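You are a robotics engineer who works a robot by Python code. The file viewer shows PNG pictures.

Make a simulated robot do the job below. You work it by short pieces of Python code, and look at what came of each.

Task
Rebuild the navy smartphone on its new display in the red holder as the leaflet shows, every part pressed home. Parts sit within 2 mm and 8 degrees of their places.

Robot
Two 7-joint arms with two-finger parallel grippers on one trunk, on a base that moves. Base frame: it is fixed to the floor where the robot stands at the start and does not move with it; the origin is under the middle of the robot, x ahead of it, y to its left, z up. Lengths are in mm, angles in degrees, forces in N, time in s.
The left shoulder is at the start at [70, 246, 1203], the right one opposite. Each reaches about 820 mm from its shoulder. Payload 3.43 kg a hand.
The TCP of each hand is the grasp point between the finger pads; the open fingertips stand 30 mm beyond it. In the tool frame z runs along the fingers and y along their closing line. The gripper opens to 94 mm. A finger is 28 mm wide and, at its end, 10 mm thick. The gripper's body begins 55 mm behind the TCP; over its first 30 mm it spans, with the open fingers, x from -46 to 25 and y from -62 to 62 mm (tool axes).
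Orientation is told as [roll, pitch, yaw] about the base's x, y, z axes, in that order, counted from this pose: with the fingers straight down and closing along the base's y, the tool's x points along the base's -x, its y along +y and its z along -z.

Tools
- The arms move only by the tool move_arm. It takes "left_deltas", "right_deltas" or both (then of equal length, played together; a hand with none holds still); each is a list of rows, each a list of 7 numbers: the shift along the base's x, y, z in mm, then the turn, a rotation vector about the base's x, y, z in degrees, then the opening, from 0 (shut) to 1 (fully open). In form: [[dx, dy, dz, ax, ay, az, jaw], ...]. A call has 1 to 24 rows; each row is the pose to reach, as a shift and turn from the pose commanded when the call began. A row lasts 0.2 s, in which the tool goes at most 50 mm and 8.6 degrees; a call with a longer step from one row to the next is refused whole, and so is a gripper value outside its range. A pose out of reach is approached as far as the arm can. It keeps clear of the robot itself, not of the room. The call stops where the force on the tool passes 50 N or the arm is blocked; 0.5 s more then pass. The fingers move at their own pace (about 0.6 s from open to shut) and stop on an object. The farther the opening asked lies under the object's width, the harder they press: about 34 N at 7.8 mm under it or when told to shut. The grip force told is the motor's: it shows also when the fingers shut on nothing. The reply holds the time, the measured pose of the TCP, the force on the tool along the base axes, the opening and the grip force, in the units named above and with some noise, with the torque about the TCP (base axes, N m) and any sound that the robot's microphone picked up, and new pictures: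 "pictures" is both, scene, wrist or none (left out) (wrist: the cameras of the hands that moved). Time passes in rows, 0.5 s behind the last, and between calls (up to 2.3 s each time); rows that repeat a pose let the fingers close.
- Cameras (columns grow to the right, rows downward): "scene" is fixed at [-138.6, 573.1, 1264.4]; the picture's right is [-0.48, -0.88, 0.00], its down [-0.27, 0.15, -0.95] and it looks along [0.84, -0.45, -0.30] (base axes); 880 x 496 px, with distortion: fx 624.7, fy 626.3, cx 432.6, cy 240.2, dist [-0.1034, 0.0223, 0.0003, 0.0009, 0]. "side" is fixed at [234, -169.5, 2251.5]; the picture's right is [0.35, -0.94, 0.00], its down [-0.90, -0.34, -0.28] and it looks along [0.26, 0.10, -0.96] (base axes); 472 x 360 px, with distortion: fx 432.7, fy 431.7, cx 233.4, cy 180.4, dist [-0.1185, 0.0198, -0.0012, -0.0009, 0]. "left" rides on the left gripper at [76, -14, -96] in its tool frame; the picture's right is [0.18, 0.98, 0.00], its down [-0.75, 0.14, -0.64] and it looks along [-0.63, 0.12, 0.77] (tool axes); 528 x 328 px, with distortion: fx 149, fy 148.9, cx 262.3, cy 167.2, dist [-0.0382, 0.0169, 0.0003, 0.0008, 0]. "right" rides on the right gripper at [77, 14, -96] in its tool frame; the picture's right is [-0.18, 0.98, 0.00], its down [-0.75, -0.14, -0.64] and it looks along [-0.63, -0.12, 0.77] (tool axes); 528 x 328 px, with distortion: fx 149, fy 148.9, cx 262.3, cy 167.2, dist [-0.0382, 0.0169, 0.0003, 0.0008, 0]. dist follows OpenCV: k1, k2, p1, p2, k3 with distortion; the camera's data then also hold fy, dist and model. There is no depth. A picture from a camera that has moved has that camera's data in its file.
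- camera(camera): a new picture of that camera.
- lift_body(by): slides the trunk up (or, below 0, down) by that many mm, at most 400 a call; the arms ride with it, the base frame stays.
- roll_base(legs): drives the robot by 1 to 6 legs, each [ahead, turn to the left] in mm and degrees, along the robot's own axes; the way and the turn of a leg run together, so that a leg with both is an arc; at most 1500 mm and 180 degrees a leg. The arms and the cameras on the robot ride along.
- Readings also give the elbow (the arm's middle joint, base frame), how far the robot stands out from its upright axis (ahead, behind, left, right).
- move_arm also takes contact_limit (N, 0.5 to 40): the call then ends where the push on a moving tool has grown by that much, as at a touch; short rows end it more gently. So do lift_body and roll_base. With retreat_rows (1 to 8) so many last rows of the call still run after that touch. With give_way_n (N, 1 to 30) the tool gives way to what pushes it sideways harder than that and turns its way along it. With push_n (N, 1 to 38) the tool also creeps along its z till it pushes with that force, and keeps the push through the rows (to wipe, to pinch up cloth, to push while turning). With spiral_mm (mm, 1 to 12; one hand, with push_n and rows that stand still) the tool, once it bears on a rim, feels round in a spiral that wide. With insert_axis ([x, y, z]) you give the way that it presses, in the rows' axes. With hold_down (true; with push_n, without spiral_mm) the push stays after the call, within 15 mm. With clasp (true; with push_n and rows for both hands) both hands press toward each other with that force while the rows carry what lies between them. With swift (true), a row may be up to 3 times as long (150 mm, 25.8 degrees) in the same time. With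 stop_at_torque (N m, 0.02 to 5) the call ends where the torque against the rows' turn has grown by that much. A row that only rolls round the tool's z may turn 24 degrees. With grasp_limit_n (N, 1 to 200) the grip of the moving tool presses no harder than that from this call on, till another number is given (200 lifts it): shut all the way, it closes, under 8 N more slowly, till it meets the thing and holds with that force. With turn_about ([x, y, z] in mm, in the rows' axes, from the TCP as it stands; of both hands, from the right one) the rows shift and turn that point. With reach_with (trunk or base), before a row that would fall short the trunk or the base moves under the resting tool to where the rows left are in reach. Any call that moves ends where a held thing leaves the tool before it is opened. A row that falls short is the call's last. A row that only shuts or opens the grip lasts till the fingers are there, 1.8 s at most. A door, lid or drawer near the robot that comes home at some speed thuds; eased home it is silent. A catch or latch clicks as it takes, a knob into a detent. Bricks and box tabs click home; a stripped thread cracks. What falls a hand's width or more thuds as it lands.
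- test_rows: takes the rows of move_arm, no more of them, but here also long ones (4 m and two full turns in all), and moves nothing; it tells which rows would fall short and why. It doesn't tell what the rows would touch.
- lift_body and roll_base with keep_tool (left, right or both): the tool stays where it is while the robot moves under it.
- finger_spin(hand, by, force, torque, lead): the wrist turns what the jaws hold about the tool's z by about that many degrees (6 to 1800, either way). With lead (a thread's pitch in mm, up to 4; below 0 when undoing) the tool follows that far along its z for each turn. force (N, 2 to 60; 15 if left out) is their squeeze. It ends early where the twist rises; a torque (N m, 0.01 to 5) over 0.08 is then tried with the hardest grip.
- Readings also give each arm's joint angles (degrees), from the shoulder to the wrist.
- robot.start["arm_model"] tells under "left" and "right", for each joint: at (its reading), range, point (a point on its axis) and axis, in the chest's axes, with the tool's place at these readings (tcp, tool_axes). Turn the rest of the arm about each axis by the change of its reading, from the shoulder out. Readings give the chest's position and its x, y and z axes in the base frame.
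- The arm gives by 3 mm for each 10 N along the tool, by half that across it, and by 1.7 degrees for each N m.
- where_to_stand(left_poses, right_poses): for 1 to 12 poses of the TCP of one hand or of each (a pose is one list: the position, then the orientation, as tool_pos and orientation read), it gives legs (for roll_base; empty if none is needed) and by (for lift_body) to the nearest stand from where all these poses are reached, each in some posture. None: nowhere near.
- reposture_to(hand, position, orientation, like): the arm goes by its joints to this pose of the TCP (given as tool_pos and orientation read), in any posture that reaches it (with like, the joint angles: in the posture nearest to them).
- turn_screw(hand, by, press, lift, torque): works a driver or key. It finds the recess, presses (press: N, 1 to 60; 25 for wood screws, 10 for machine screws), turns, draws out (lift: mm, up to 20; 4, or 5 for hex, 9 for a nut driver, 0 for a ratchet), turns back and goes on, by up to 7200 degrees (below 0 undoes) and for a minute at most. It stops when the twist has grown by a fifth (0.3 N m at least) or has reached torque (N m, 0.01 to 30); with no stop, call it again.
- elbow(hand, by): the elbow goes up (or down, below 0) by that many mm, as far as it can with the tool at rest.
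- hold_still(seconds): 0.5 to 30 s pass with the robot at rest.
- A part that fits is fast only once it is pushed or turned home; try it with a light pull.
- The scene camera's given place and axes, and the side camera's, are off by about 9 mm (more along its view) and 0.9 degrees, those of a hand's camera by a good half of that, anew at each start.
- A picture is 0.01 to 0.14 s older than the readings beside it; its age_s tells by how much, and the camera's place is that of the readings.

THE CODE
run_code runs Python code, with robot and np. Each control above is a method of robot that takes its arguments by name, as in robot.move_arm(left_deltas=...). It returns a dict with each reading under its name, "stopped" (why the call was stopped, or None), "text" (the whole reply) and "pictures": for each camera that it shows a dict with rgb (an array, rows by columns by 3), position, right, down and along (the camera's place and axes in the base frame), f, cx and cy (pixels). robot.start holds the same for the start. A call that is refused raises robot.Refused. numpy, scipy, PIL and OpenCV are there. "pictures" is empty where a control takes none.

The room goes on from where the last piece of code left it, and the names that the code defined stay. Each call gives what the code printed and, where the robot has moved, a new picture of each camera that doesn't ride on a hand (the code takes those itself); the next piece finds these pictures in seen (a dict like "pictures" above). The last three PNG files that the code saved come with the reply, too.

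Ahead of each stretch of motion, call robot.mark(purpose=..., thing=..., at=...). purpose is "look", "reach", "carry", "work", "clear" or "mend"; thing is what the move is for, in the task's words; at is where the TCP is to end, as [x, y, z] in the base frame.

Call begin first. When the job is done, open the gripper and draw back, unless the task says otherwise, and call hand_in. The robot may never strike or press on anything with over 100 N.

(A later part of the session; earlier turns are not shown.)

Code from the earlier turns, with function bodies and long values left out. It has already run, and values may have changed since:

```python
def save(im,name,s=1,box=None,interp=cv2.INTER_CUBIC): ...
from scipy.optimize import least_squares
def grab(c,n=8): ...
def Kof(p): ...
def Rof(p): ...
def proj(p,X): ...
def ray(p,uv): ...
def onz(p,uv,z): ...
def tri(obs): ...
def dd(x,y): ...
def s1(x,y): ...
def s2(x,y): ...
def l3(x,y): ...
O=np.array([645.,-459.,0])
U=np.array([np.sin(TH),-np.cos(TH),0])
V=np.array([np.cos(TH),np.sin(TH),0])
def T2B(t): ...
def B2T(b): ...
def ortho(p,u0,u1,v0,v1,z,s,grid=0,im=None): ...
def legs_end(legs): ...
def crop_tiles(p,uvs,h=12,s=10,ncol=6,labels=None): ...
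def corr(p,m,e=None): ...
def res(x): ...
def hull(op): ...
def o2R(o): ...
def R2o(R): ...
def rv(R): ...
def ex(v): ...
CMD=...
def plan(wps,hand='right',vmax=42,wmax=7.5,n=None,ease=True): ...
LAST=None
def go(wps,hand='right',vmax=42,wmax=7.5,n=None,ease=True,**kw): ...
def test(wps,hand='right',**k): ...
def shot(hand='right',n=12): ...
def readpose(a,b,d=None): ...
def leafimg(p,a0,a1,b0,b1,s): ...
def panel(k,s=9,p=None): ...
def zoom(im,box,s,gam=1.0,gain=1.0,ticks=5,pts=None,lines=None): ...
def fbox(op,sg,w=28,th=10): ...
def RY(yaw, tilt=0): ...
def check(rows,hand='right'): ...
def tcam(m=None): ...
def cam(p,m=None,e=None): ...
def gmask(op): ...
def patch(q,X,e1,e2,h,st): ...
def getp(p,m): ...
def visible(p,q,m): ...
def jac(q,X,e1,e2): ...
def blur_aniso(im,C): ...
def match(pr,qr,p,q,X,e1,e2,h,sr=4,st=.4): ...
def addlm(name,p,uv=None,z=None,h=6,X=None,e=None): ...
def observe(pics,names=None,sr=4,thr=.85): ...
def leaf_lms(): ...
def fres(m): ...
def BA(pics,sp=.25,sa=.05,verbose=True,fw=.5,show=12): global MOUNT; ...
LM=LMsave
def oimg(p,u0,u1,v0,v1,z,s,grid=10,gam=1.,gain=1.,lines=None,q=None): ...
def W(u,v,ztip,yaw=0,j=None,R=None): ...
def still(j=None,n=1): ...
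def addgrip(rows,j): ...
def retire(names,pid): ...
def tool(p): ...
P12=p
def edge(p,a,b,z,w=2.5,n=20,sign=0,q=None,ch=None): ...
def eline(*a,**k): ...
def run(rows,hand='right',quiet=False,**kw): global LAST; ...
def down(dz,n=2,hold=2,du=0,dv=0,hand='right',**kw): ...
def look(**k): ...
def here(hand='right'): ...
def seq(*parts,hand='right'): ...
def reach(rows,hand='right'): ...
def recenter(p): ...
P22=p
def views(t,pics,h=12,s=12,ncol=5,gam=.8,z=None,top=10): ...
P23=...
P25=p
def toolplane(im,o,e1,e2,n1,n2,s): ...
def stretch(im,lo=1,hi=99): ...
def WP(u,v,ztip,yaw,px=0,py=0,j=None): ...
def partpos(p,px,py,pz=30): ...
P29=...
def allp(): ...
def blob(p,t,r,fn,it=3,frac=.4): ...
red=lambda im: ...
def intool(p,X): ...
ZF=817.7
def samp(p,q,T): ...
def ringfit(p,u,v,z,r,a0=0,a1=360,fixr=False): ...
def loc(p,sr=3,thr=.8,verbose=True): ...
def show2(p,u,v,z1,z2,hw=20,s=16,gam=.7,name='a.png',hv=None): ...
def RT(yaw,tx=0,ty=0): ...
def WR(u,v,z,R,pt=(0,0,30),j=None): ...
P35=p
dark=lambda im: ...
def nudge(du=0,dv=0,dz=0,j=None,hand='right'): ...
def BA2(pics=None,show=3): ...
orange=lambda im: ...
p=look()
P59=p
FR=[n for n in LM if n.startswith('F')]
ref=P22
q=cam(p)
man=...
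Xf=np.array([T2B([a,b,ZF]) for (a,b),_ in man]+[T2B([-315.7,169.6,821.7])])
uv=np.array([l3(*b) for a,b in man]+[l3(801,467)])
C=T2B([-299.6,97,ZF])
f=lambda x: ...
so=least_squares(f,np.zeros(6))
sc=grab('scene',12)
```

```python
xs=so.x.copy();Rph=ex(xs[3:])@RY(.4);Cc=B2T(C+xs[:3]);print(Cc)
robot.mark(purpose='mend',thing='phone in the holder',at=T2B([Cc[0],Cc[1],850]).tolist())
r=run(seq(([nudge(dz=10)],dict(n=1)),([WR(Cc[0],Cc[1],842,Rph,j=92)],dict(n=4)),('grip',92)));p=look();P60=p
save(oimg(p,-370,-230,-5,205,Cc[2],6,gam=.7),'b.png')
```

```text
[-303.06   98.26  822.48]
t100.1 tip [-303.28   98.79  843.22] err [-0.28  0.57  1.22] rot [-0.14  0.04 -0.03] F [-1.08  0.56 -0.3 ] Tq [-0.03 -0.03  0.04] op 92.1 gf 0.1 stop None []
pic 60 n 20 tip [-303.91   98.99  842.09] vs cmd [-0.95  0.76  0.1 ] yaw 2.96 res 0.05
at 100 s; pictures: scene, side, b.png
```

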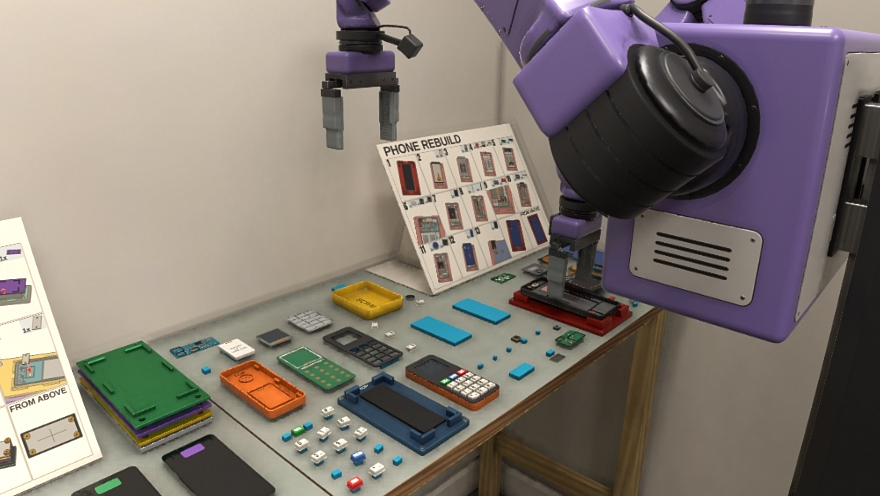

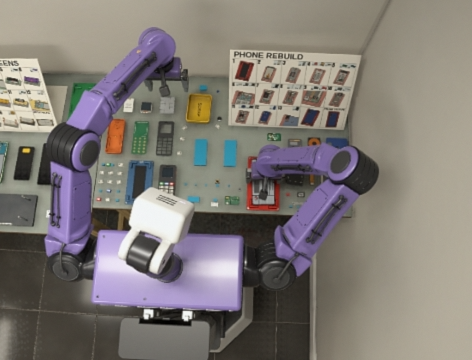

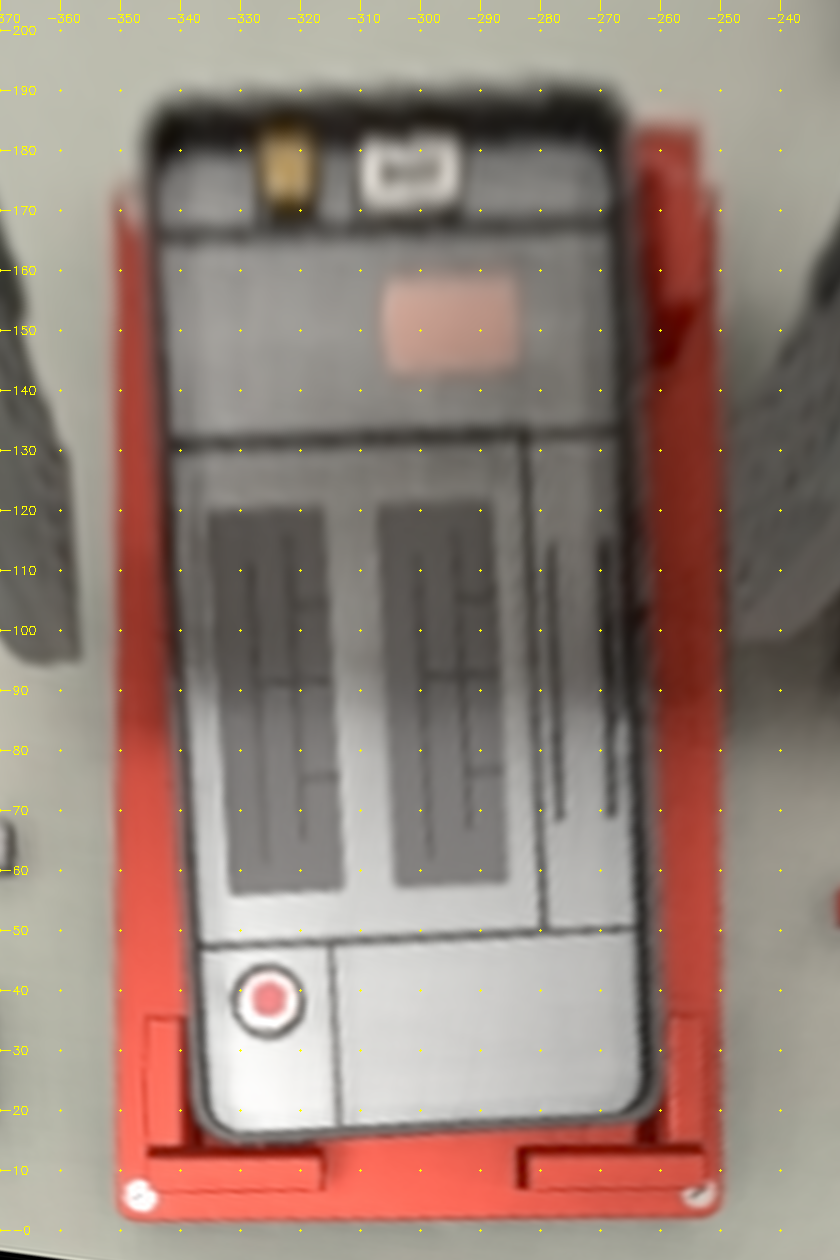

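```python
print('elbow',B2T(LAST['right_elbow']),LAST['right_joint angles'])
PHP=[(-321.5,91.3,0,9),(-293.7,91.3,0,9),(-331,56.5,0,5),(-307.5,56.5,0,7),(-283.6,56.7,0,5),(-307.8,119,0,8),(-284,119.4,0,5),(-289.3,148.5,0,13),(-314.3,48,1.3,6),(-278,48.3,1.3,6),(-278.3,130.5,1.3,6),(-270,68,1,7),(-320,76,0,6),(-292,76,0,6)]
def posed(q,x,C=C):
    """camera expressed in the frame of a body moved by x about C"""
    Rb=ex(x[3:]);o=dict(q);o['position']=C+Rb.T@(q['position']-C-x[:3]);o['right'],o['down'],o['along']=Rof(q)@Rb;return o
def bodyfit(ps,ref,pts,x0,z=ZF,C=C,free=(0,1,2,3,4,5),qr=None,sr=3):
    x=np.array(x0,float);qr=qr or cam(ref);free=list(free)
    for it in range(3):
        ob=[]
        for p in ps:
            q=cam(p);qq=posed(q,x,C)
            for u,v,dz,h in pts:
                X=T2B([u,v,z+dz]);m=match(ref,qr,p,qq,X,U,V,h,sr)
                if m and m[1]>.8: ob.append((q,X,m[0]))
        def f(y):
            xx=x.copy();xx[free]=y;return np.concatenate([proj(posed(q,xx,C),X)-uv for q,X,uv in ob])/.15
        so=least_squares(f,x[free],loss='soft_l1');x[free]=so.x
    print('body n',len(ob),'shift',B2T(O+x[:3]),'rot',B2T(O+x[3:]),'res %.2f'%(np.median(abs(so.fun))*.15));return x
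xs=bodyfit([P59,P60],P22,PHP,xs)
for c in[(-338,15),(-261,15.5),(-339,179),(-262,179.5)]:
    X=T2B([*c,ZF]);print(c,B2T(C+xs[:3]+ex(xs[3:])@(X-C))-B2T(X))
print(intool(P22,C),R2o(tool(P22)[1]))
```

```text
elbow [-133.5   -14.77 1332.9 ] [129.6, 35.5, 16.0, 125.2, -75.7, -38.1, 73.2]
body n 26 shift [-2.83  1.14  4.14] rot [2.07 2.01 2.68] res 0.10
(-338, 15) [ 1.01 -0.54  2.42]
(-261, 15.5) [ 0.85  3.11 -0.19]
(-339, 179) [-6.54 -0.87  8.52]
(-262, 179.5) [-6.7   2.77  5.9 ]
[ 0.88 -0.15 28.08] [-0.   -0.12 18.4 ]
at 100 s; pictures: none, as the robot has not moved
```

```python
Rph=ex(xs[3:])@RY(.4);Cc=B2T(C+xs[:3]);ptp=(.5,0,27)
r=run(seq(([WR(Cc[0]+.6,Cc[1]-.6,Cc[2]-.5,Rph,ptp,86)],dict(n=3)),('hold',1),('grip',0)),grasp_limit_n=20);p=look()
r=run(seq(([WR(Cc[0]+.6,Cc[1]-.3,ZF+11.5,Rph,ptp)],dict(n=3)),([WR(-299.6,96.8,ZF+11,RY(.4),ptp)],dict(n=3)),('hold',1)));p=look()
x1=bodyfit([p],P22,PHP,np.r_[0,0,11,0,0,0.])
sc=grab('scene',12);save(zoom(sc['rgb'],(500,260,640,345),10,.7,1.2),'c.png')
```

```text
t102.0 tip [-302.56   99.7   818.43] err [-0.63  1.73  0.08] rot [-0.16  0.29 -0.14] F [-0.09 -0.01  0.12] Tq [-0.01  0.   -0.02] op 77.9 gf 19.8 stop None []
pic 61 n 18 tip [-301.73   99.05  817.72] vs cmd [ 0.17  1.11 -0.63] yaw 2.94 res 0.08
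t103.9 tip [-299.34   98.26  826.9 ] err [0.27 1.12 1.2 ] rot [-0.09  0.28  0.  ] F [ 0.79 -0.47  0.2 ] Tq [0.03 0.01 0.02] op 77.8 gf 19.6 stop None []
pic 62 n 19 tip [-299.35   98.5   826.14] vs cmd [0.26 1.35 0.44] yaw 0.38 res 0.04
body n 13 shift [ 0.35  1.02 12.07] rot [ 0.19 -0.76 -0.56] res 0.05
at 104 s; pictures: scene, side, c.png
```

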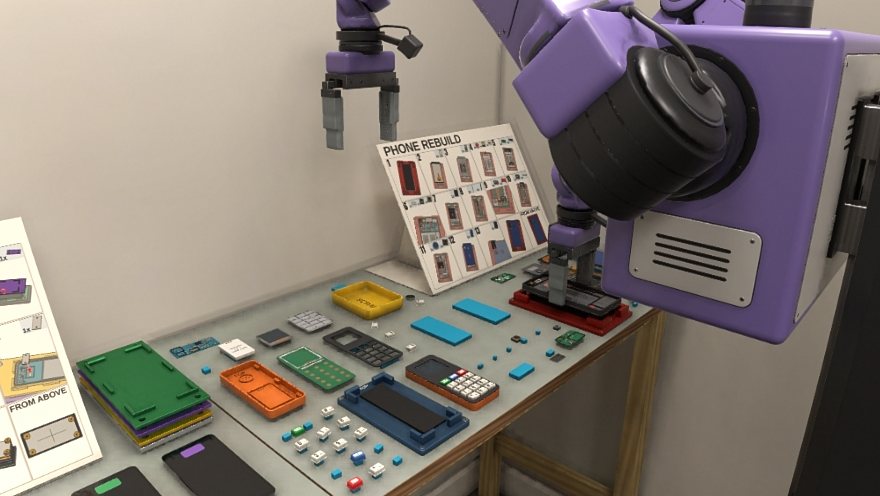

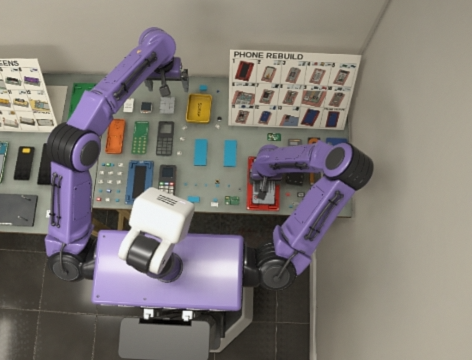

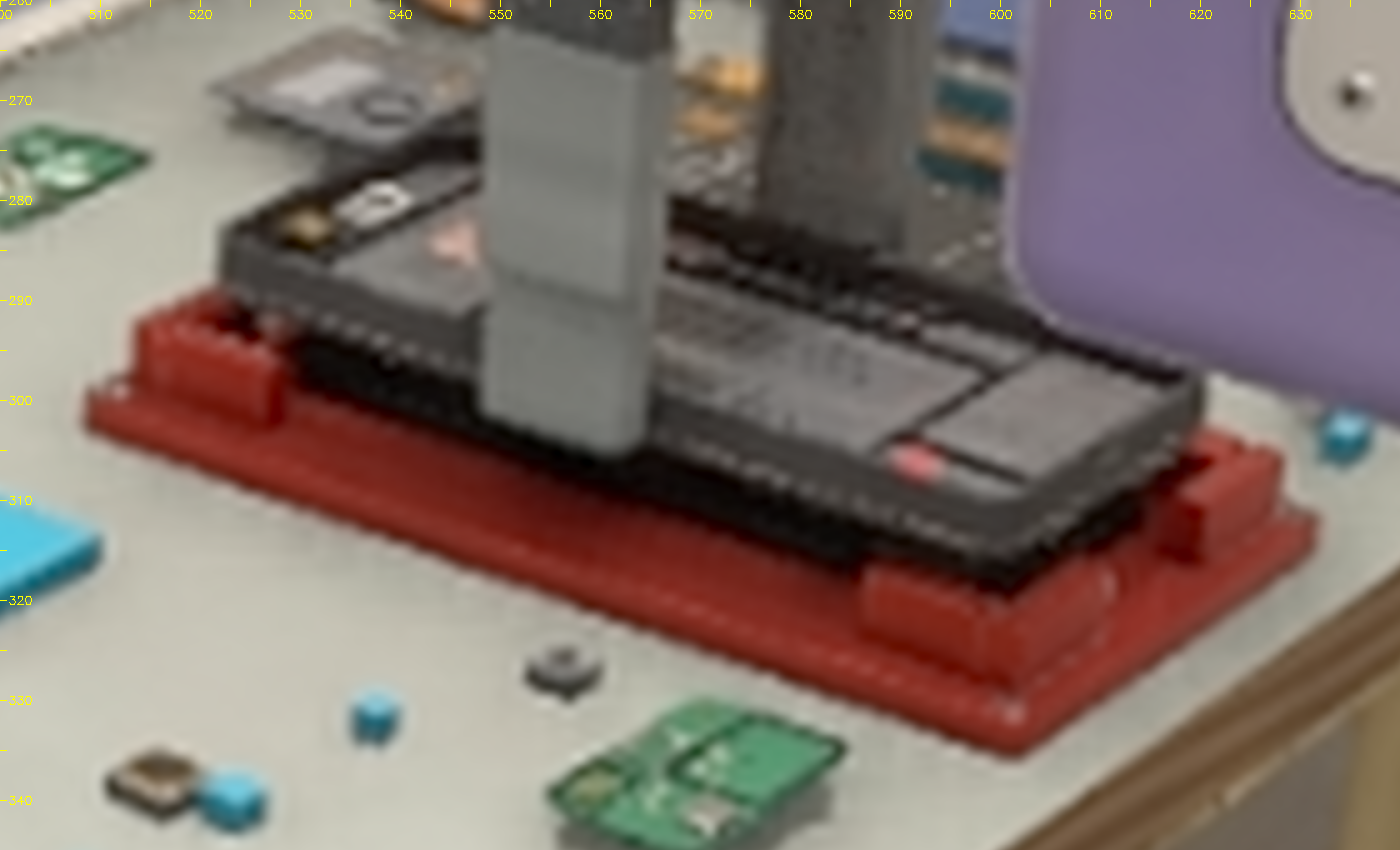

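```python
def correct(x,dz,C=C,gain=1.,rot=True):
    c=CMD['right'];Rc=ex(-x[3:]*gain) if rot else np.eye(3);piv=C+x[:3];d=-x[:3]*gain;d[2]=dz
    return (piv+Rc@(c['p']-piv)+d,Rc@c['R'],None)
r=run(seq(([correct(x1,-1)],dict(n=1)),([correct(x1,-9)],dict(n=3)),('hold',2)));p=look();x1=bodyfit([p],P22,PHP,np.r_[0,0,3,0,0,0.])
```

```text
t105.2 tip [-299.09   96.69  816.  ] err [ 0.88  0.38 -0.7 ] rot [-0.03 -0.1  -0.16] F [0.24 1.27 0.2 ] Tq [ 0.04  0.04 -0.05] op 77.8 gf 19.2 stop None []
pic 63 n 19 tip [-299.29   97.36  816.44] vs cmd [ 0.71  1.08 -0.26] yaw 0.84 res 0.04
body n 14 shift [ 0.46 -0.12  2.32] rot [-0.58 -0.35  0.01] res 0.04
at 105 s; pictures: scene, side
```

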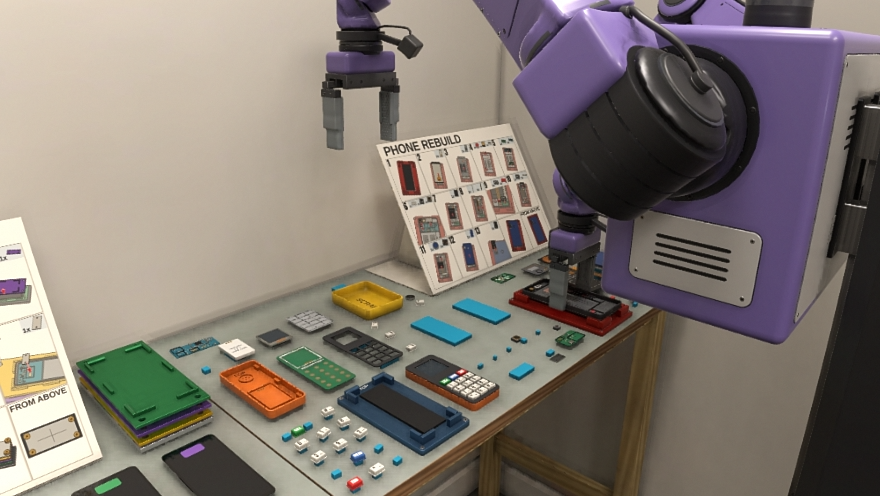

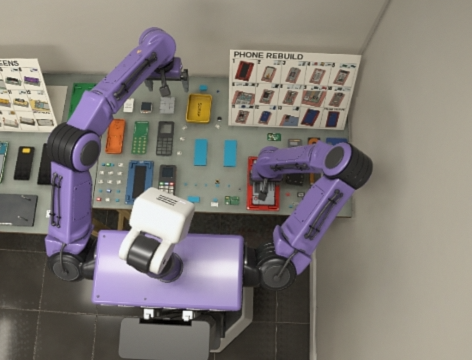

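```python
r=run(seq(([correct(x1,-5.5,gain=.7)],dict(n=3)),('hold',2)));p=look();x1=bodyfit([p],P22,PHP,np.zeros(6))
if abs(x1[2])<.6:
    r=run(seq(([nudge(dz=3)],dict(n=1)),('grip',88),([nudge(dz=26)],dict(n=2))));p=look();P65=p
    x1=bodyfit([p],P22,PHP,np.zeros(6))
    save(np.hstack([oimg(p,-360,-240,-5,195,z,6.5,gam=.8) for z in(ZF,ZF+3)]),'a.png')
```

```text
t106.7 tip [-299.19   96.77  813.9 ] err [0.99 0.51 2.7 ] rot [-0.35  0.12 -0.15] F [1.59 1.04 6.37] Tq [ 0.12 -0.03 -0.05] op 77.8 gf 18.9 stop None []
pic 64 n 19 tip [-299.59   97.57  813.85] vs cmd [0.59 1.31 2.64] yaw 0.81 res 0.04
body n 14 shift [ 0.18  0.08 -0.25] rot [-0.14 -0.36  0.03] res 0.04
t108.3 tip [-300.73   96.54  838.4 ] err [-0.55  0.28  1.2 ] rot [-0.35  0.12 -0.15] F [-0.7   0.75 -0.1 ] Tq [-0.03  0.02  0.01] op 87.6 gf 0.0 stop None []
pic 65 n 20 tip [-300.37   97.06  837.12] vs cmd [-0.18  0.8  -0.09] yaw 0.79 res 0.04
body n 14 shift [ 0.05 -0.1   0.19] rot [-0.31  0.44 -0.  ] res 0.06
at 108 s; pictures: scene, side, a.png
```

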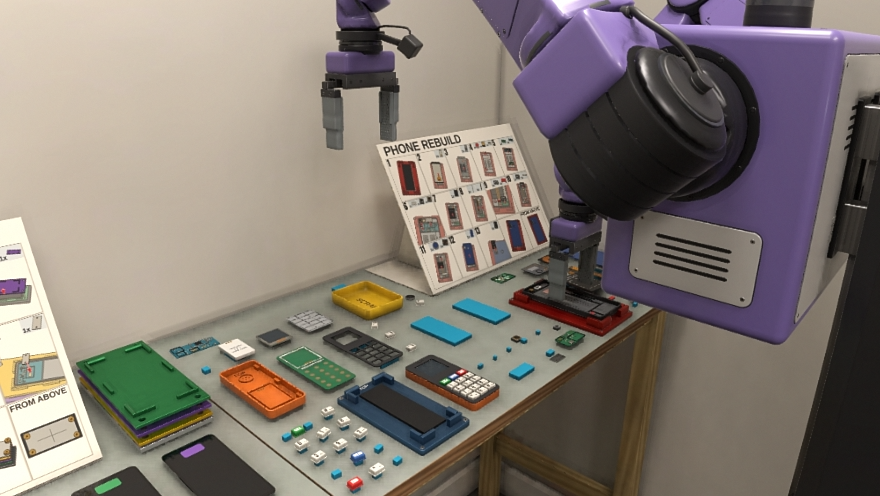

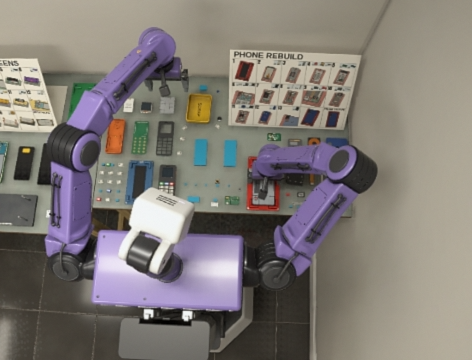

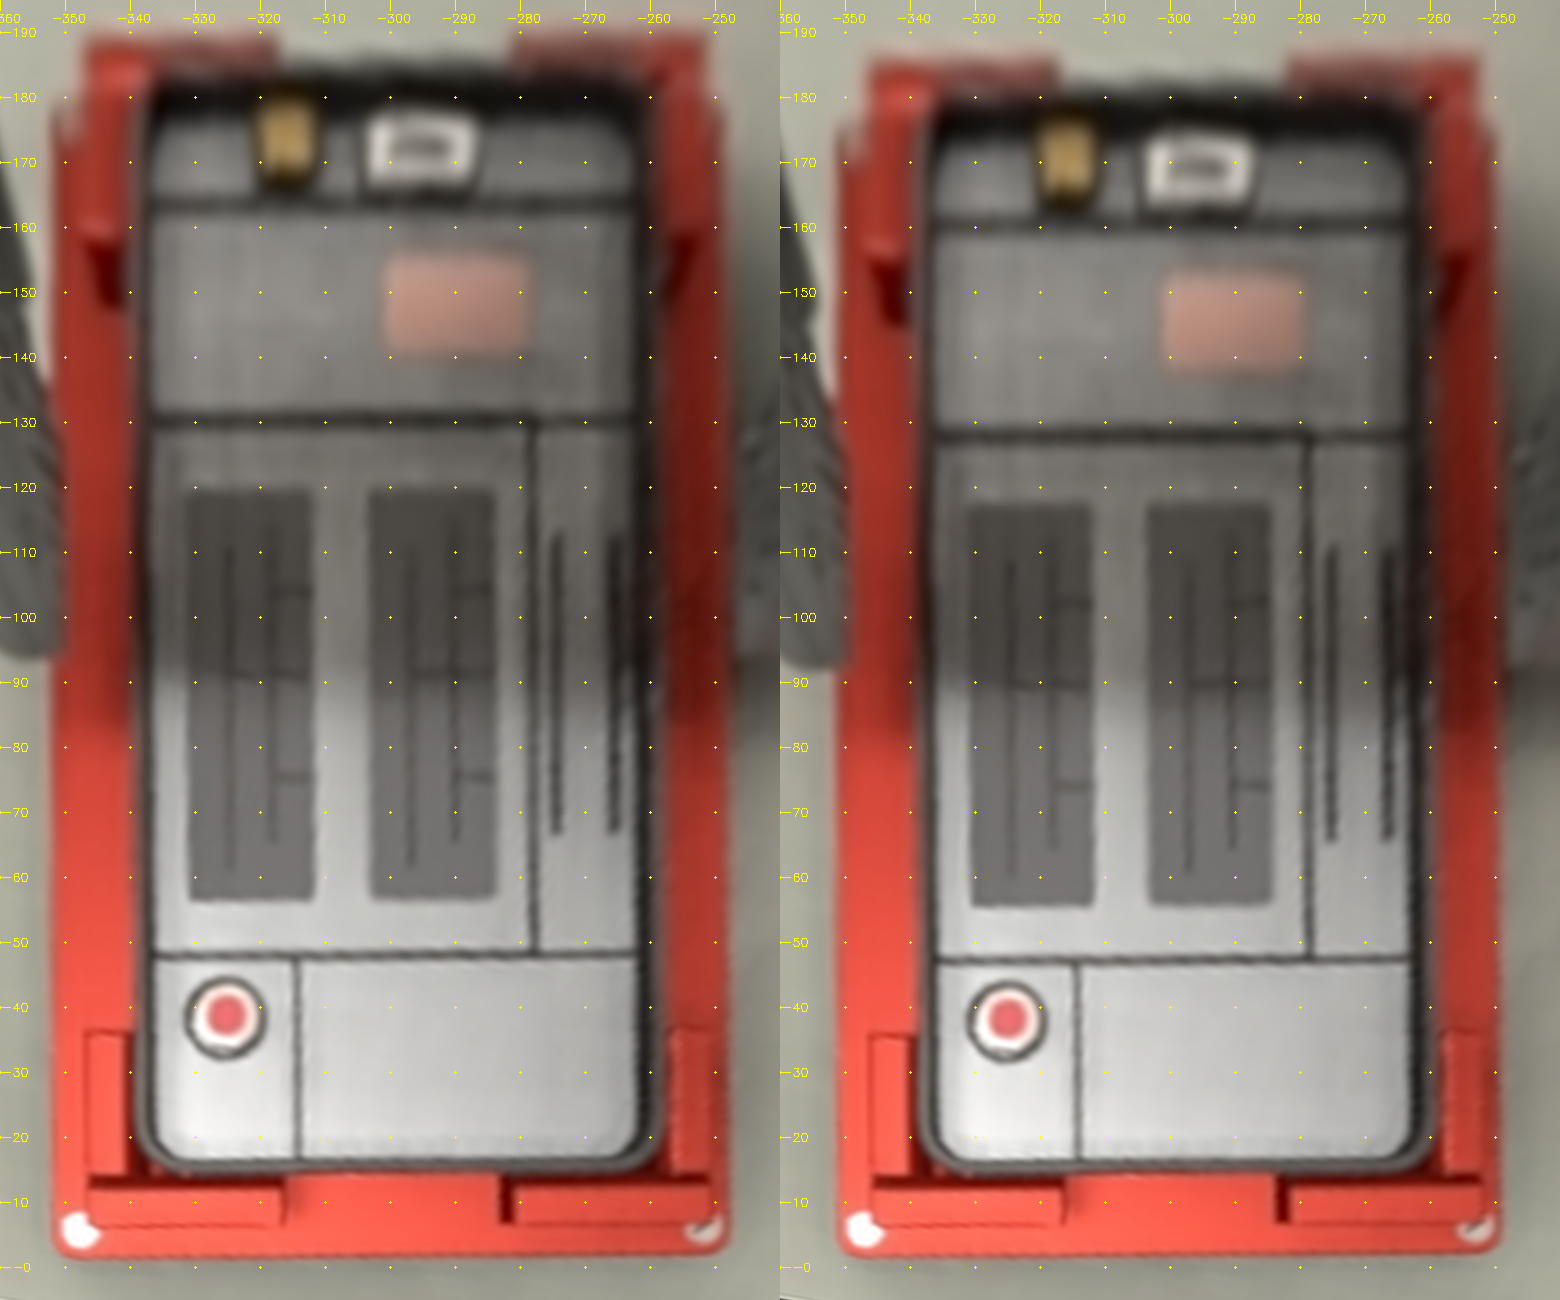

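```python
for n in FR: LM[n]['t1']=LM[n]['t1s'];LM[n]['skip']=set(range(59,65))
_obs=observe
def observe(pics,names=None,sr=4,thr=.85):
    _obs(pics,names,sr,thr)
    for n in (names or LM):
        for p in pics:
            if p.get('id') in LM[n].get('skip',()): LM[n]['obs'].pop(id(p),None)
gold=lambda im:im[...,0]-.6*im[...,2]-.3*im[...,1]
for nm,t,r_,qs in[('dot',[-388.5,39.6,807.5],3.5,(P29,P12,P23,P35,P65,P25)),('conn',[-422.6,38.8,807.5],6,(P29,P12,P23,P65,P25))]:
    X,e=tri([(cam(q),blob(q,t,r_,gold)) for q in qs]);print(nm,B2T(X),e)
X,e=tri([(cam(q),blob(q,[-422,18.6,810.5],7,lambda im:im[...,0]-.5*im[...,1])) for q in(P29,P12,P65)]);print('usb',B2T(X),e)
w=WP(-406.5,30,814,.4,4,0,60)
rows=plan([WP(-330,75,840,.4,0,0,70),WP(-395,36,828,.4,4,0,60),w])
if reach(rows):
    robot.mark(purpose='reach',thing='green sub-board',at=w[0].tolist())
    r=run(rows,grasp_limit_n=10);print(r['right_joint angles'],B2T(r['right_elbow']));p=look();P66=p
    save(oimg(p,-445,-365,0,60,807.5,14,5,gam=.8),'a.png')
```

```text
dot [-388.37   39.55  808.61] [array([0.2, 0. ]), array([ 0.1, -0.1]), array([ 0. , -0.1]), array([0.1, 0.1]), array([ 0.1, -0.1]), array([-0.1, -0.1])]
conn [-422.35   38.77  808.47] [array([0.2, 0. ]), array([-0., -0.]), array([-0., -0.]), array([ 0.1, -0.1]), array([-0. , -0.1])]
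usb [-421.97   17.64  810.1 ] [array([-1.3, -0.5]), array([-1. ,  1.3]), array([-0.5,  0.5])]
5 every row is in reach
t110.2 tip [-406.53   34.78  814.  ] err [-0.01  0.83  0.  ] rot [-0.03  0.09 -0.2 ] F [0.34 0.41 0.3 ] Tq [ 0.   -0.03 -0.02] op 60.4 gf 0.0 stop None []
[120.4, 14.3, 27.2, 129.1, -88.2, -35.6, 110.4] [-236.56   39.54 1324.9 ]
pic 66 n 17 tip [-406.97   34.91  813.55] vs cmd [-0.51  0.98 -0.45] yaw 0.28 res 0.17
at 110 s; pictures: scene, side, a.png
```

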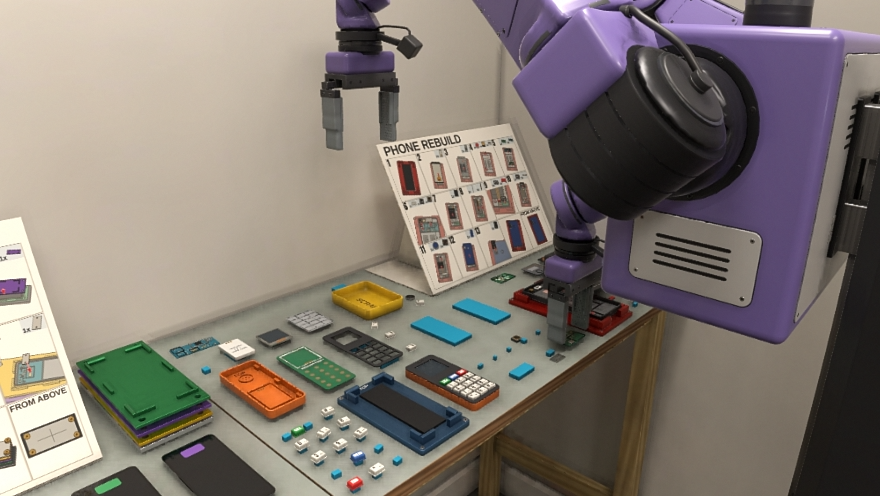

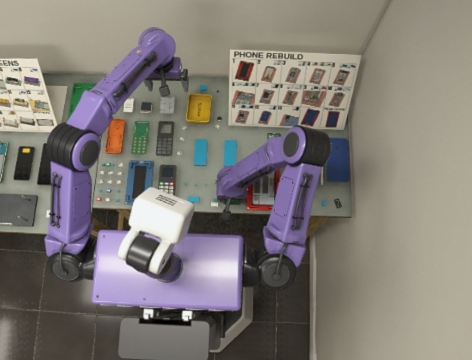

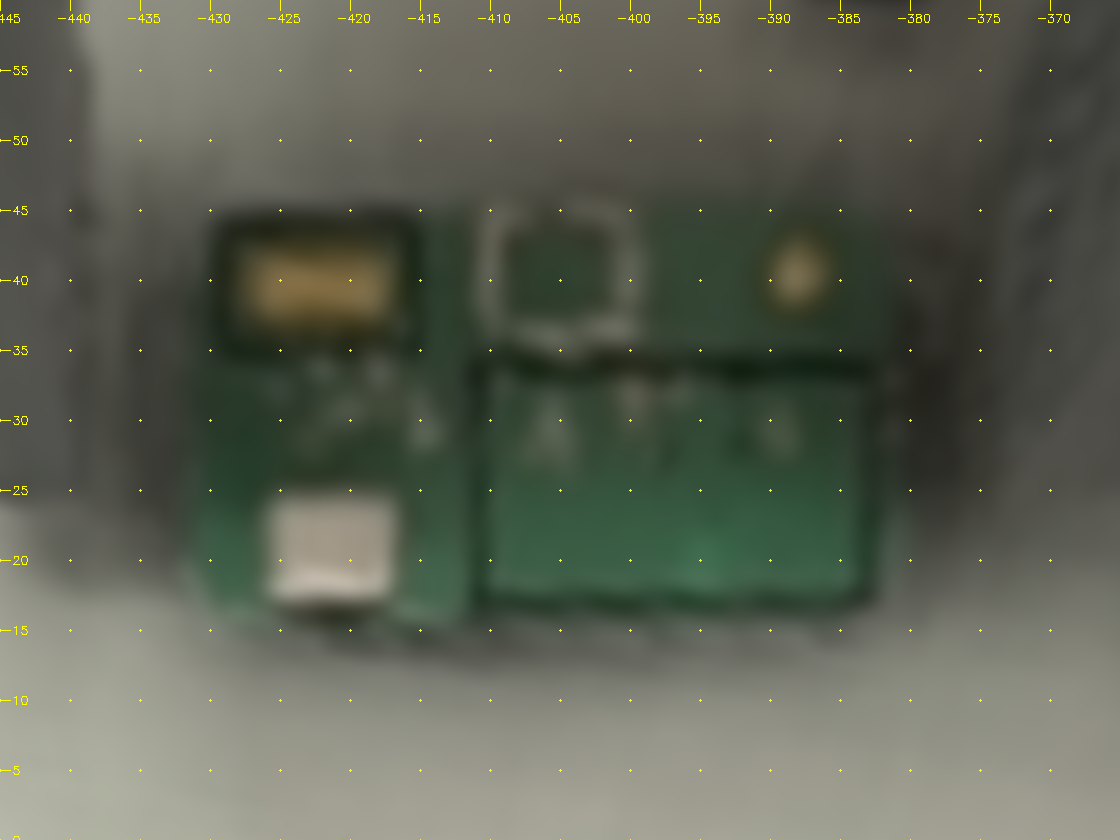

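```python
retire(['subA','subB','subC','subD','subE'],66)
r=run(seq(([nudge(.4,-.9,-7.9,56)],dict(n=2)),('hold',1),('grip',0)),grasp_limit_n=7);p=look();Pg=p
Cs=T2B([-406.5,29.95,808.2]);SP=[(-422.4,38.8,.2,6),(-388.4,39.5,.3,4),(-405.5,38.5,.4,6),(-419,30,0,5),(-405,29,0,5),(-393,29,0,5),(-421.8,18.5,2.2,5),(-411,17,.5,4),(-384,17,.5,4)]
xb=bodyfit([P66],P12,SP,np.zeros(6),808.2,Cs,free=(0,1,5))
xb=bodyfit([p],P12,SP,np.zeros(6),808.2,Cs,free=(0,1,5));st=intool(p,Cs+xb[:3]);print(st)
save(oimg(p,-445,-365,0,60,808.2,14,5,gam=.7),'a.png')
```

```text
t111.9 tip [-406.96   33.69  806.3 ] err [-0.78  0.59  0.2 ] rot [ 0.09  0.03 -0.2 ] F [-0.04  0.17  0.17] Tq [0.03 0.01 0.01] op 49.7 gf 8.8 stop None []
pic 67 n 11 tip [-406.23   34.29  805.68] vs cmd [-0.12  1.22 -0.42] yaw 0.29 res 0.21
body n 5 shift [0.27 0.29 0.  ] rot [0.   0.   0.07] res 0.11
body n 5 shift [0.63 0.05 0.  ] rot [0.   0.   0.29] res 0.08
[ 4.29 -0.34 27.48]
at 112 s; pictures: scene, side, a.png
```

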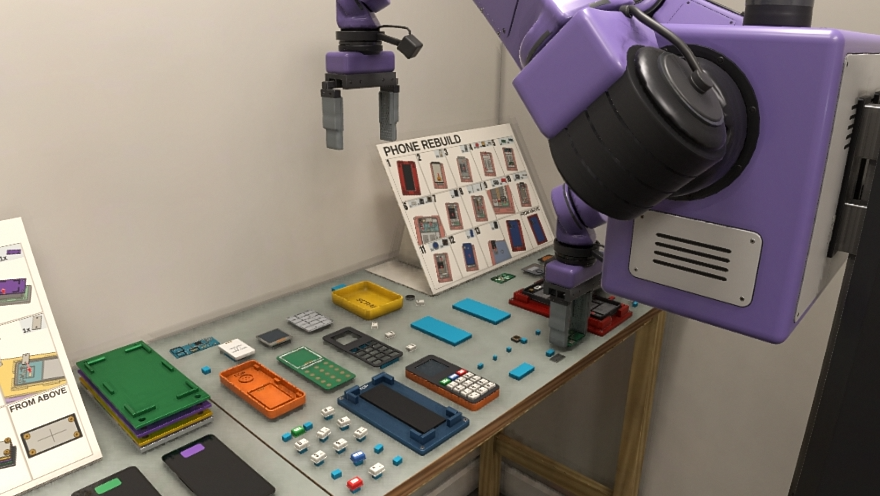

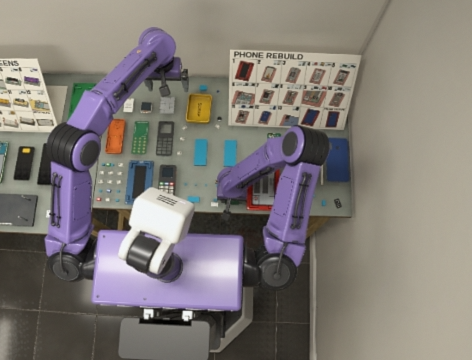

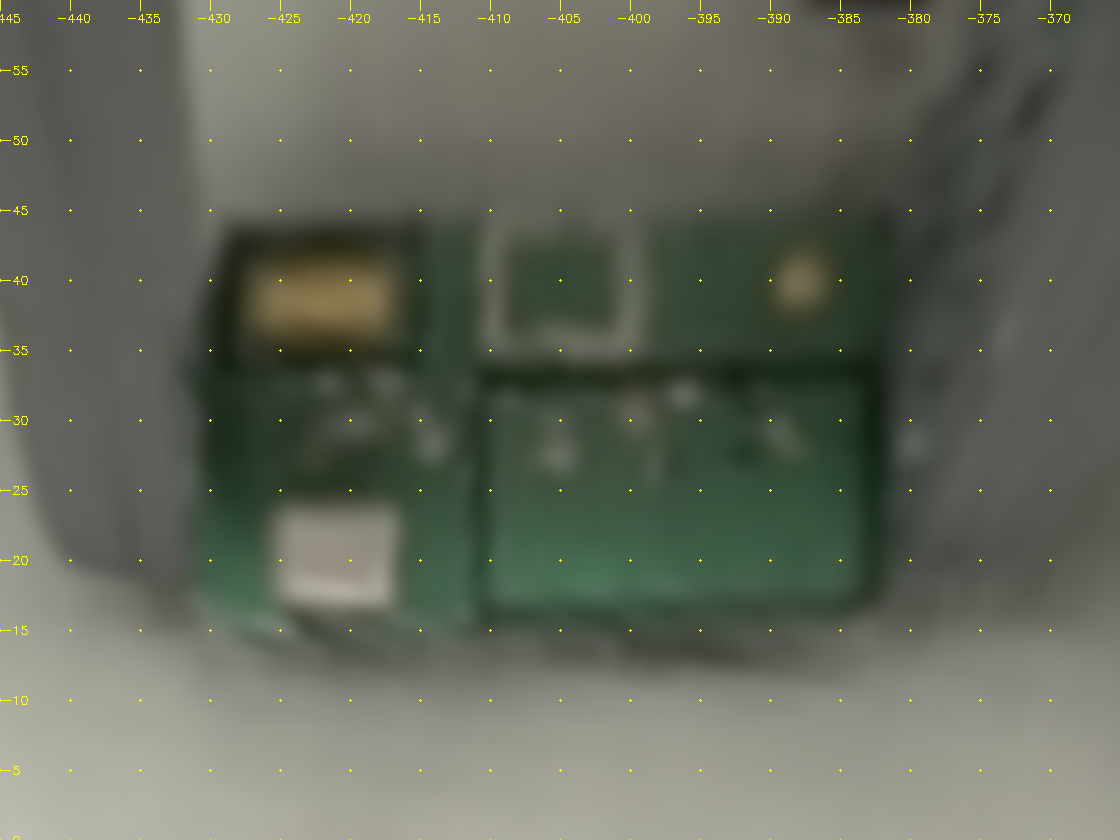

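```python
BA2(show=2);xb=bodyfit([Pg],P12,SP,np.zeros(6),808.2,Cs,free=(0,1,5));st=intool(Pg,Cs+xb[:3]);print(st)
Rs=RT(.3,0,4.2)
w=WR(-287.85,31.5,830,Rs,st)
rows=seq(([nudge(dz=14)],dict(n=1)),([WR(-385,31,838,RY(.3),st),WR(-305,31.5,842,Rs,st),w],dict(vmax=36)))
if reach(rows):
    robot.mark(purpose='carry',thing='green sub-board',at=w[0].tolist())
    r=run(rows);p=look();pp=partpos(p,*st);print(pp,p['used'])
    show2(p,-290,35,ZF+3,pp[2],40,9,gam=.7,hv=35)
```

```text
BA 66 17 med 0.09 [-0.1   0.29 -0.12] [-0.09 -0.01  0.06] [-406.97   34.85  813.59]
 BA 67 11 med 0.14 [ 0.42  0.39 -0.71] [-0.07  0.01  0.04] [-406.37   34.22  805.72]
body n 5 shift [0.62 0.08 0.  ] rot [0.   0.   0.29] res 0.06
[ 4.19 -0.47 27.52]
6 every row is in reach
t113.6 tip [-288.11   35.9   828.17] err [0.16 0.25 0.69] rot [0.16 0.16 0.1 ] F [ 0.75  0.7  -0.8 ] Tq [-0.05  0.02 -0.02] op 49.7 gf 8.3 stop None []
pic 68 n 12 tip [-287.92   36.52  827.72] vs cmd [0.35 0.85 0.23] yaw 0.41 res 0.13
[-287.59   32.33  830.23] ['cam2', 'cam1', 'brk', 'blk1', 'blk2', 'blk4', 'key4', 'FtB', 'hsc', 'FtBt', 'hsc2', 'cam2b']
at 114 s; pictures: scene, side, a.png
```

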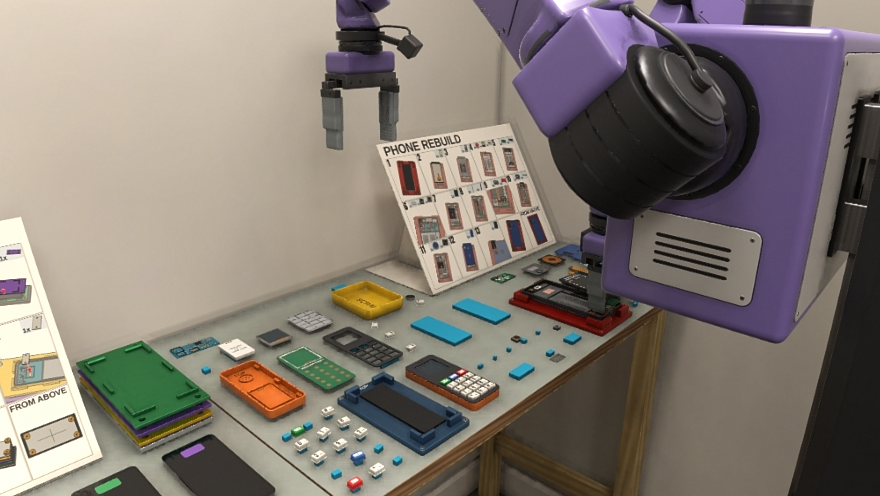

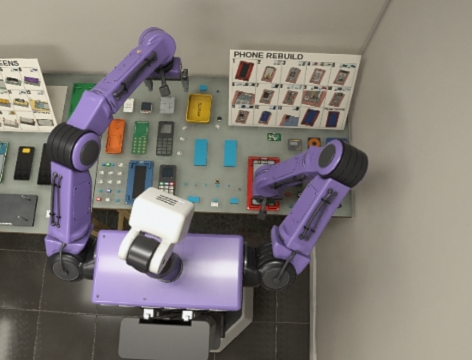

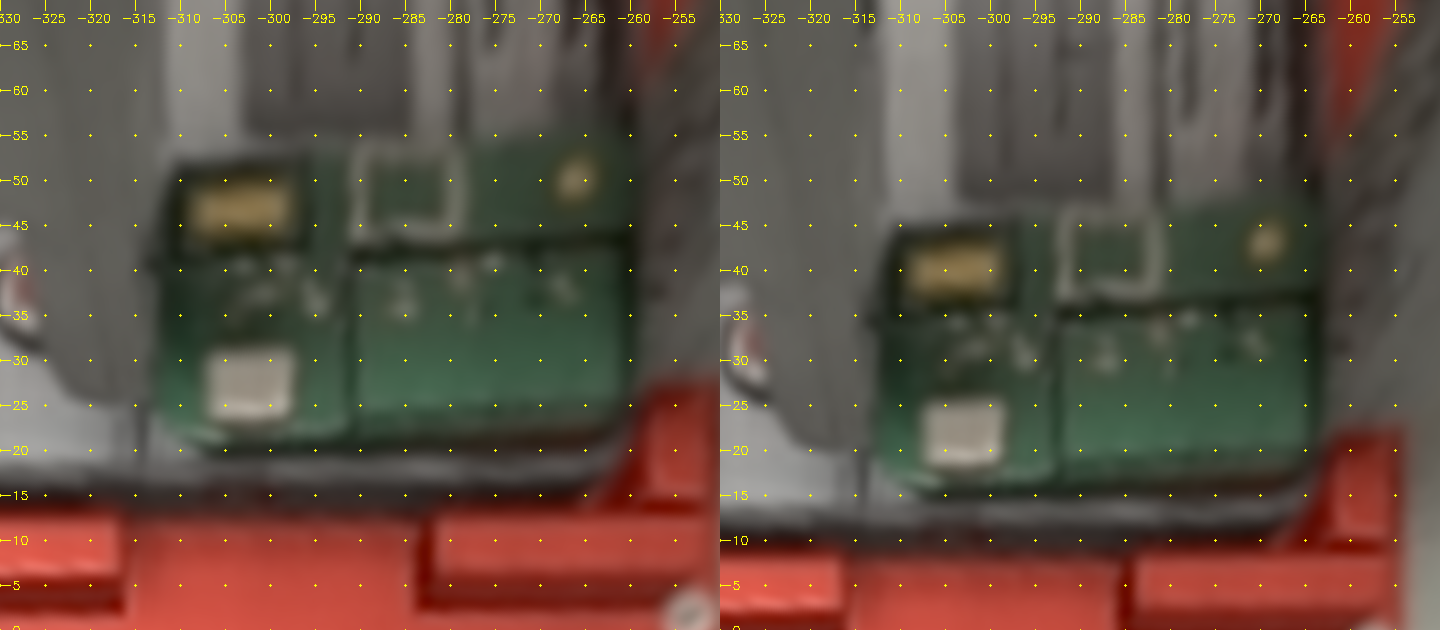

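```python
r=down(5.8,du=-.1,dv=-.2);p=look();pp=partpos(p,*st);print(pp)
show2(p,-290,35,ZF+7,pp[2],40,9,gam=.7,hv=35)
```

```text
t114.5 tip [-287.31   36.51  823.68] err [0.95 0.96 1.99] rot [ 0.03 -0.09 -0.  ] F [ 1.43 -0.04  4.06] Tq [ 0.02 -0.13  0.01] op 49.7 gf 8.7 stop None []
pic 69 n 12 tip [-287.91   37.56  823.36] vs cmd [0.32 2.03 1.67] yaw 0.37 res 0.13
[-287.6    33.36  825.86]
at 115 s; pictures: scene, side, a.png
```

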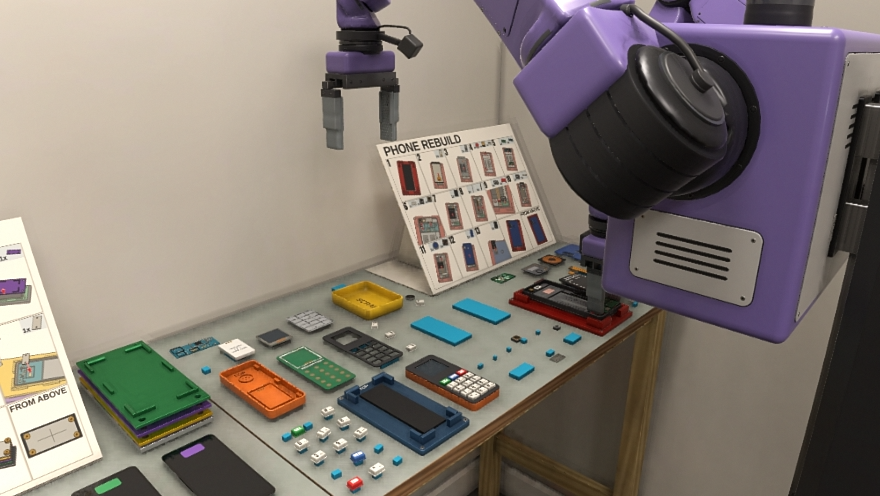

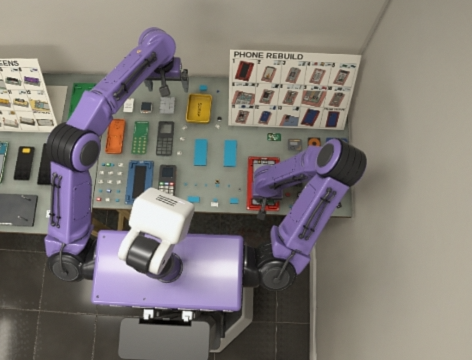

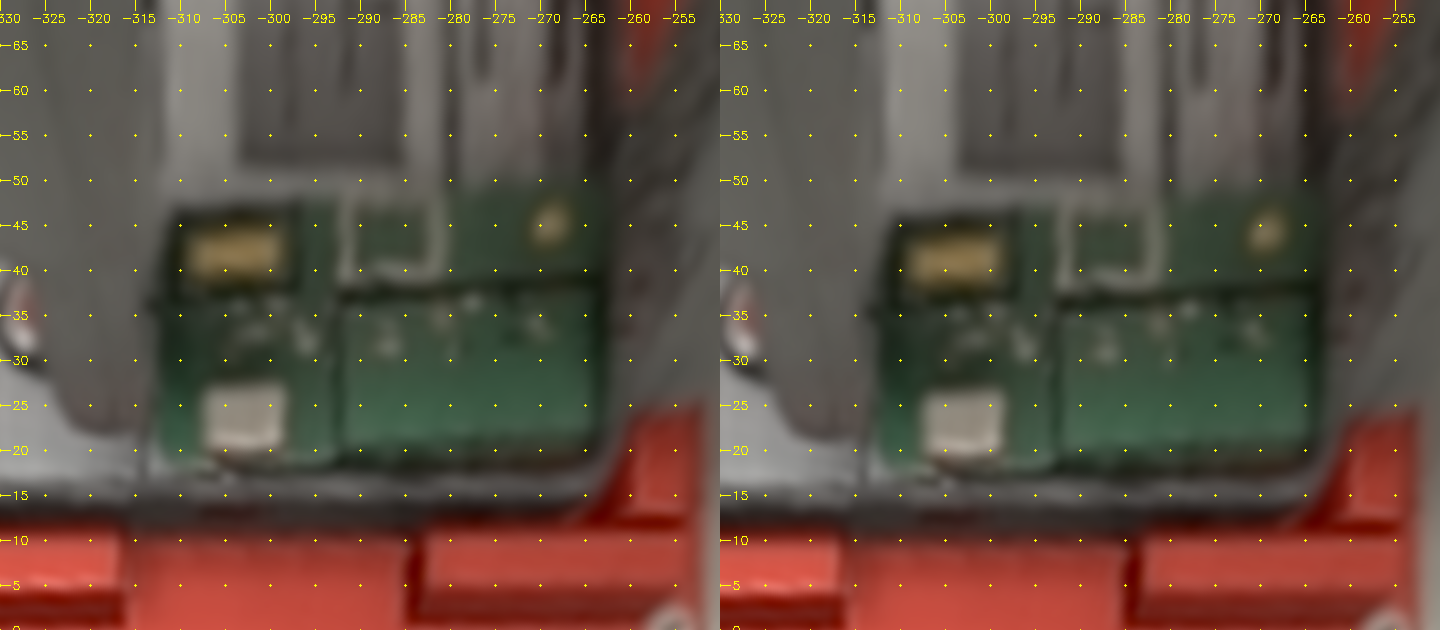

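```python
r=run(seq(([nudge(-.2,-1.1,1.6)],dict(n=1)),('hold',2)));p=look();pp=partpos(p,*st);print(pp)
show2(p,-290,35,ZF+8,pp[2],40,9,gam=.7,hv=35)
```

```text
t115.3 tip [-287.61   35.33  824.18] err [0.91 0.99 0.89] rot [ 0.06  0.13 -0.  ] F [0.12 0.99 1.2 ] Tq [ 0.02 -0.02  0.01] op 49.7 gf 8.6 stop None []
pic 70 n 12 tip [-287.95   36.12  823.74] vs cmd [0.54 1.71 0.45] yaw 0.41 res 0.11
[-287.63   31.93  826.25]
at 115 s; pictures: scene, side, a.png
```

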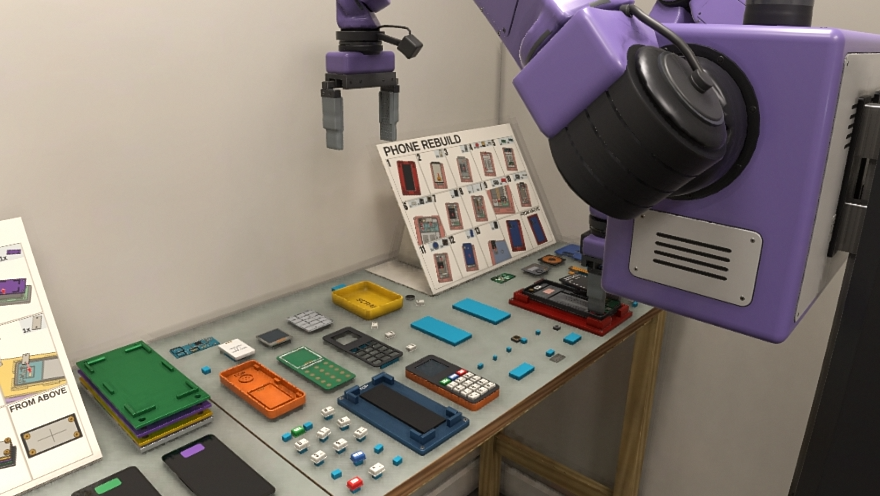

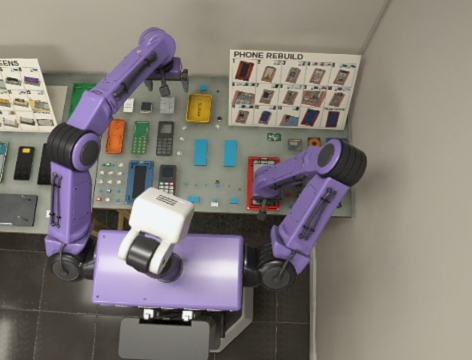

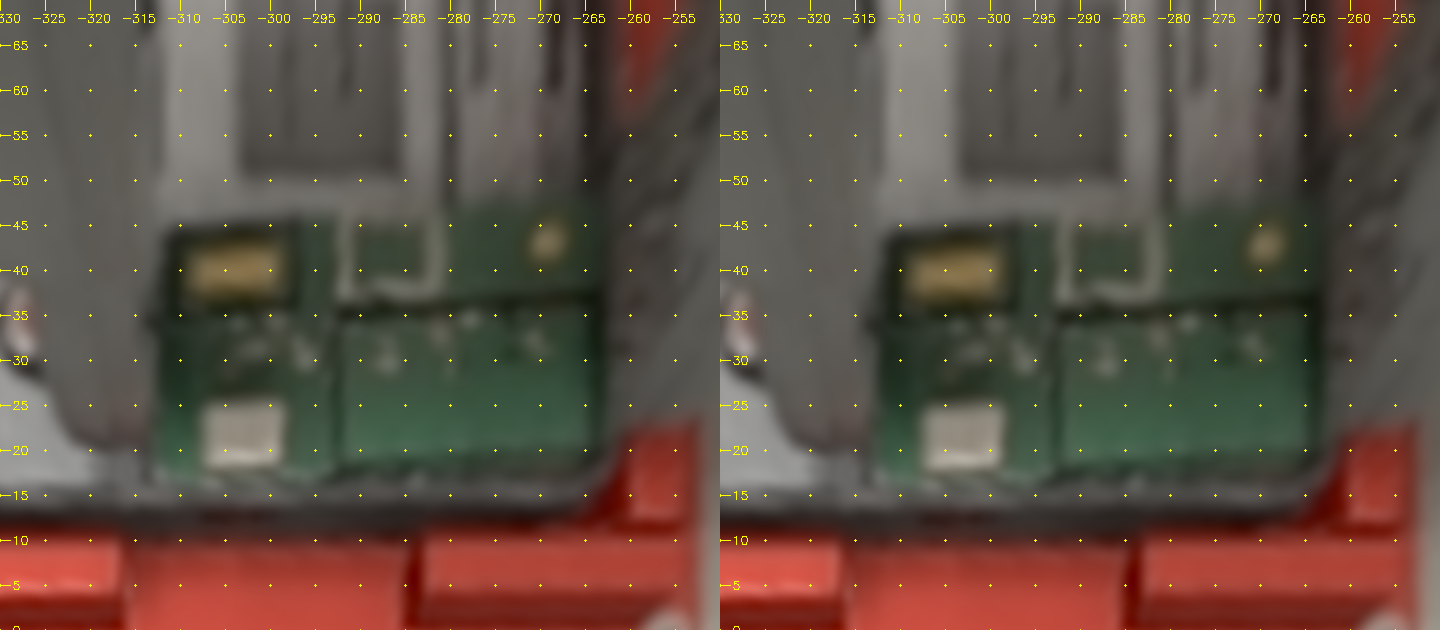

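```python
r=run(seq(([nudge(-.35,.25,.15)],dict(n=1)),('hold',1),('grip',54)));p=look()
show2(p,-290,35,ZF+1.5,ZF+8,40,9,gam=.7,hv=35)
```

```text
t116.5 tip [-288.33   35.04  824.88] err [0.53 0.45 1.44] rot [ 0.06  0.13 -0.  ] F [0.4  0.73 0.56] Tq [ 0.01 -0.    0.  ] op 54.5 gf 0.1 stop None []
pic 71 n 12 tip [-288.66   35.46  823.71] vs cmd [0.18 0.82 0.28] yaw 0.38 res 0.13
at 116 s; pictures: scene, side, a.png
```

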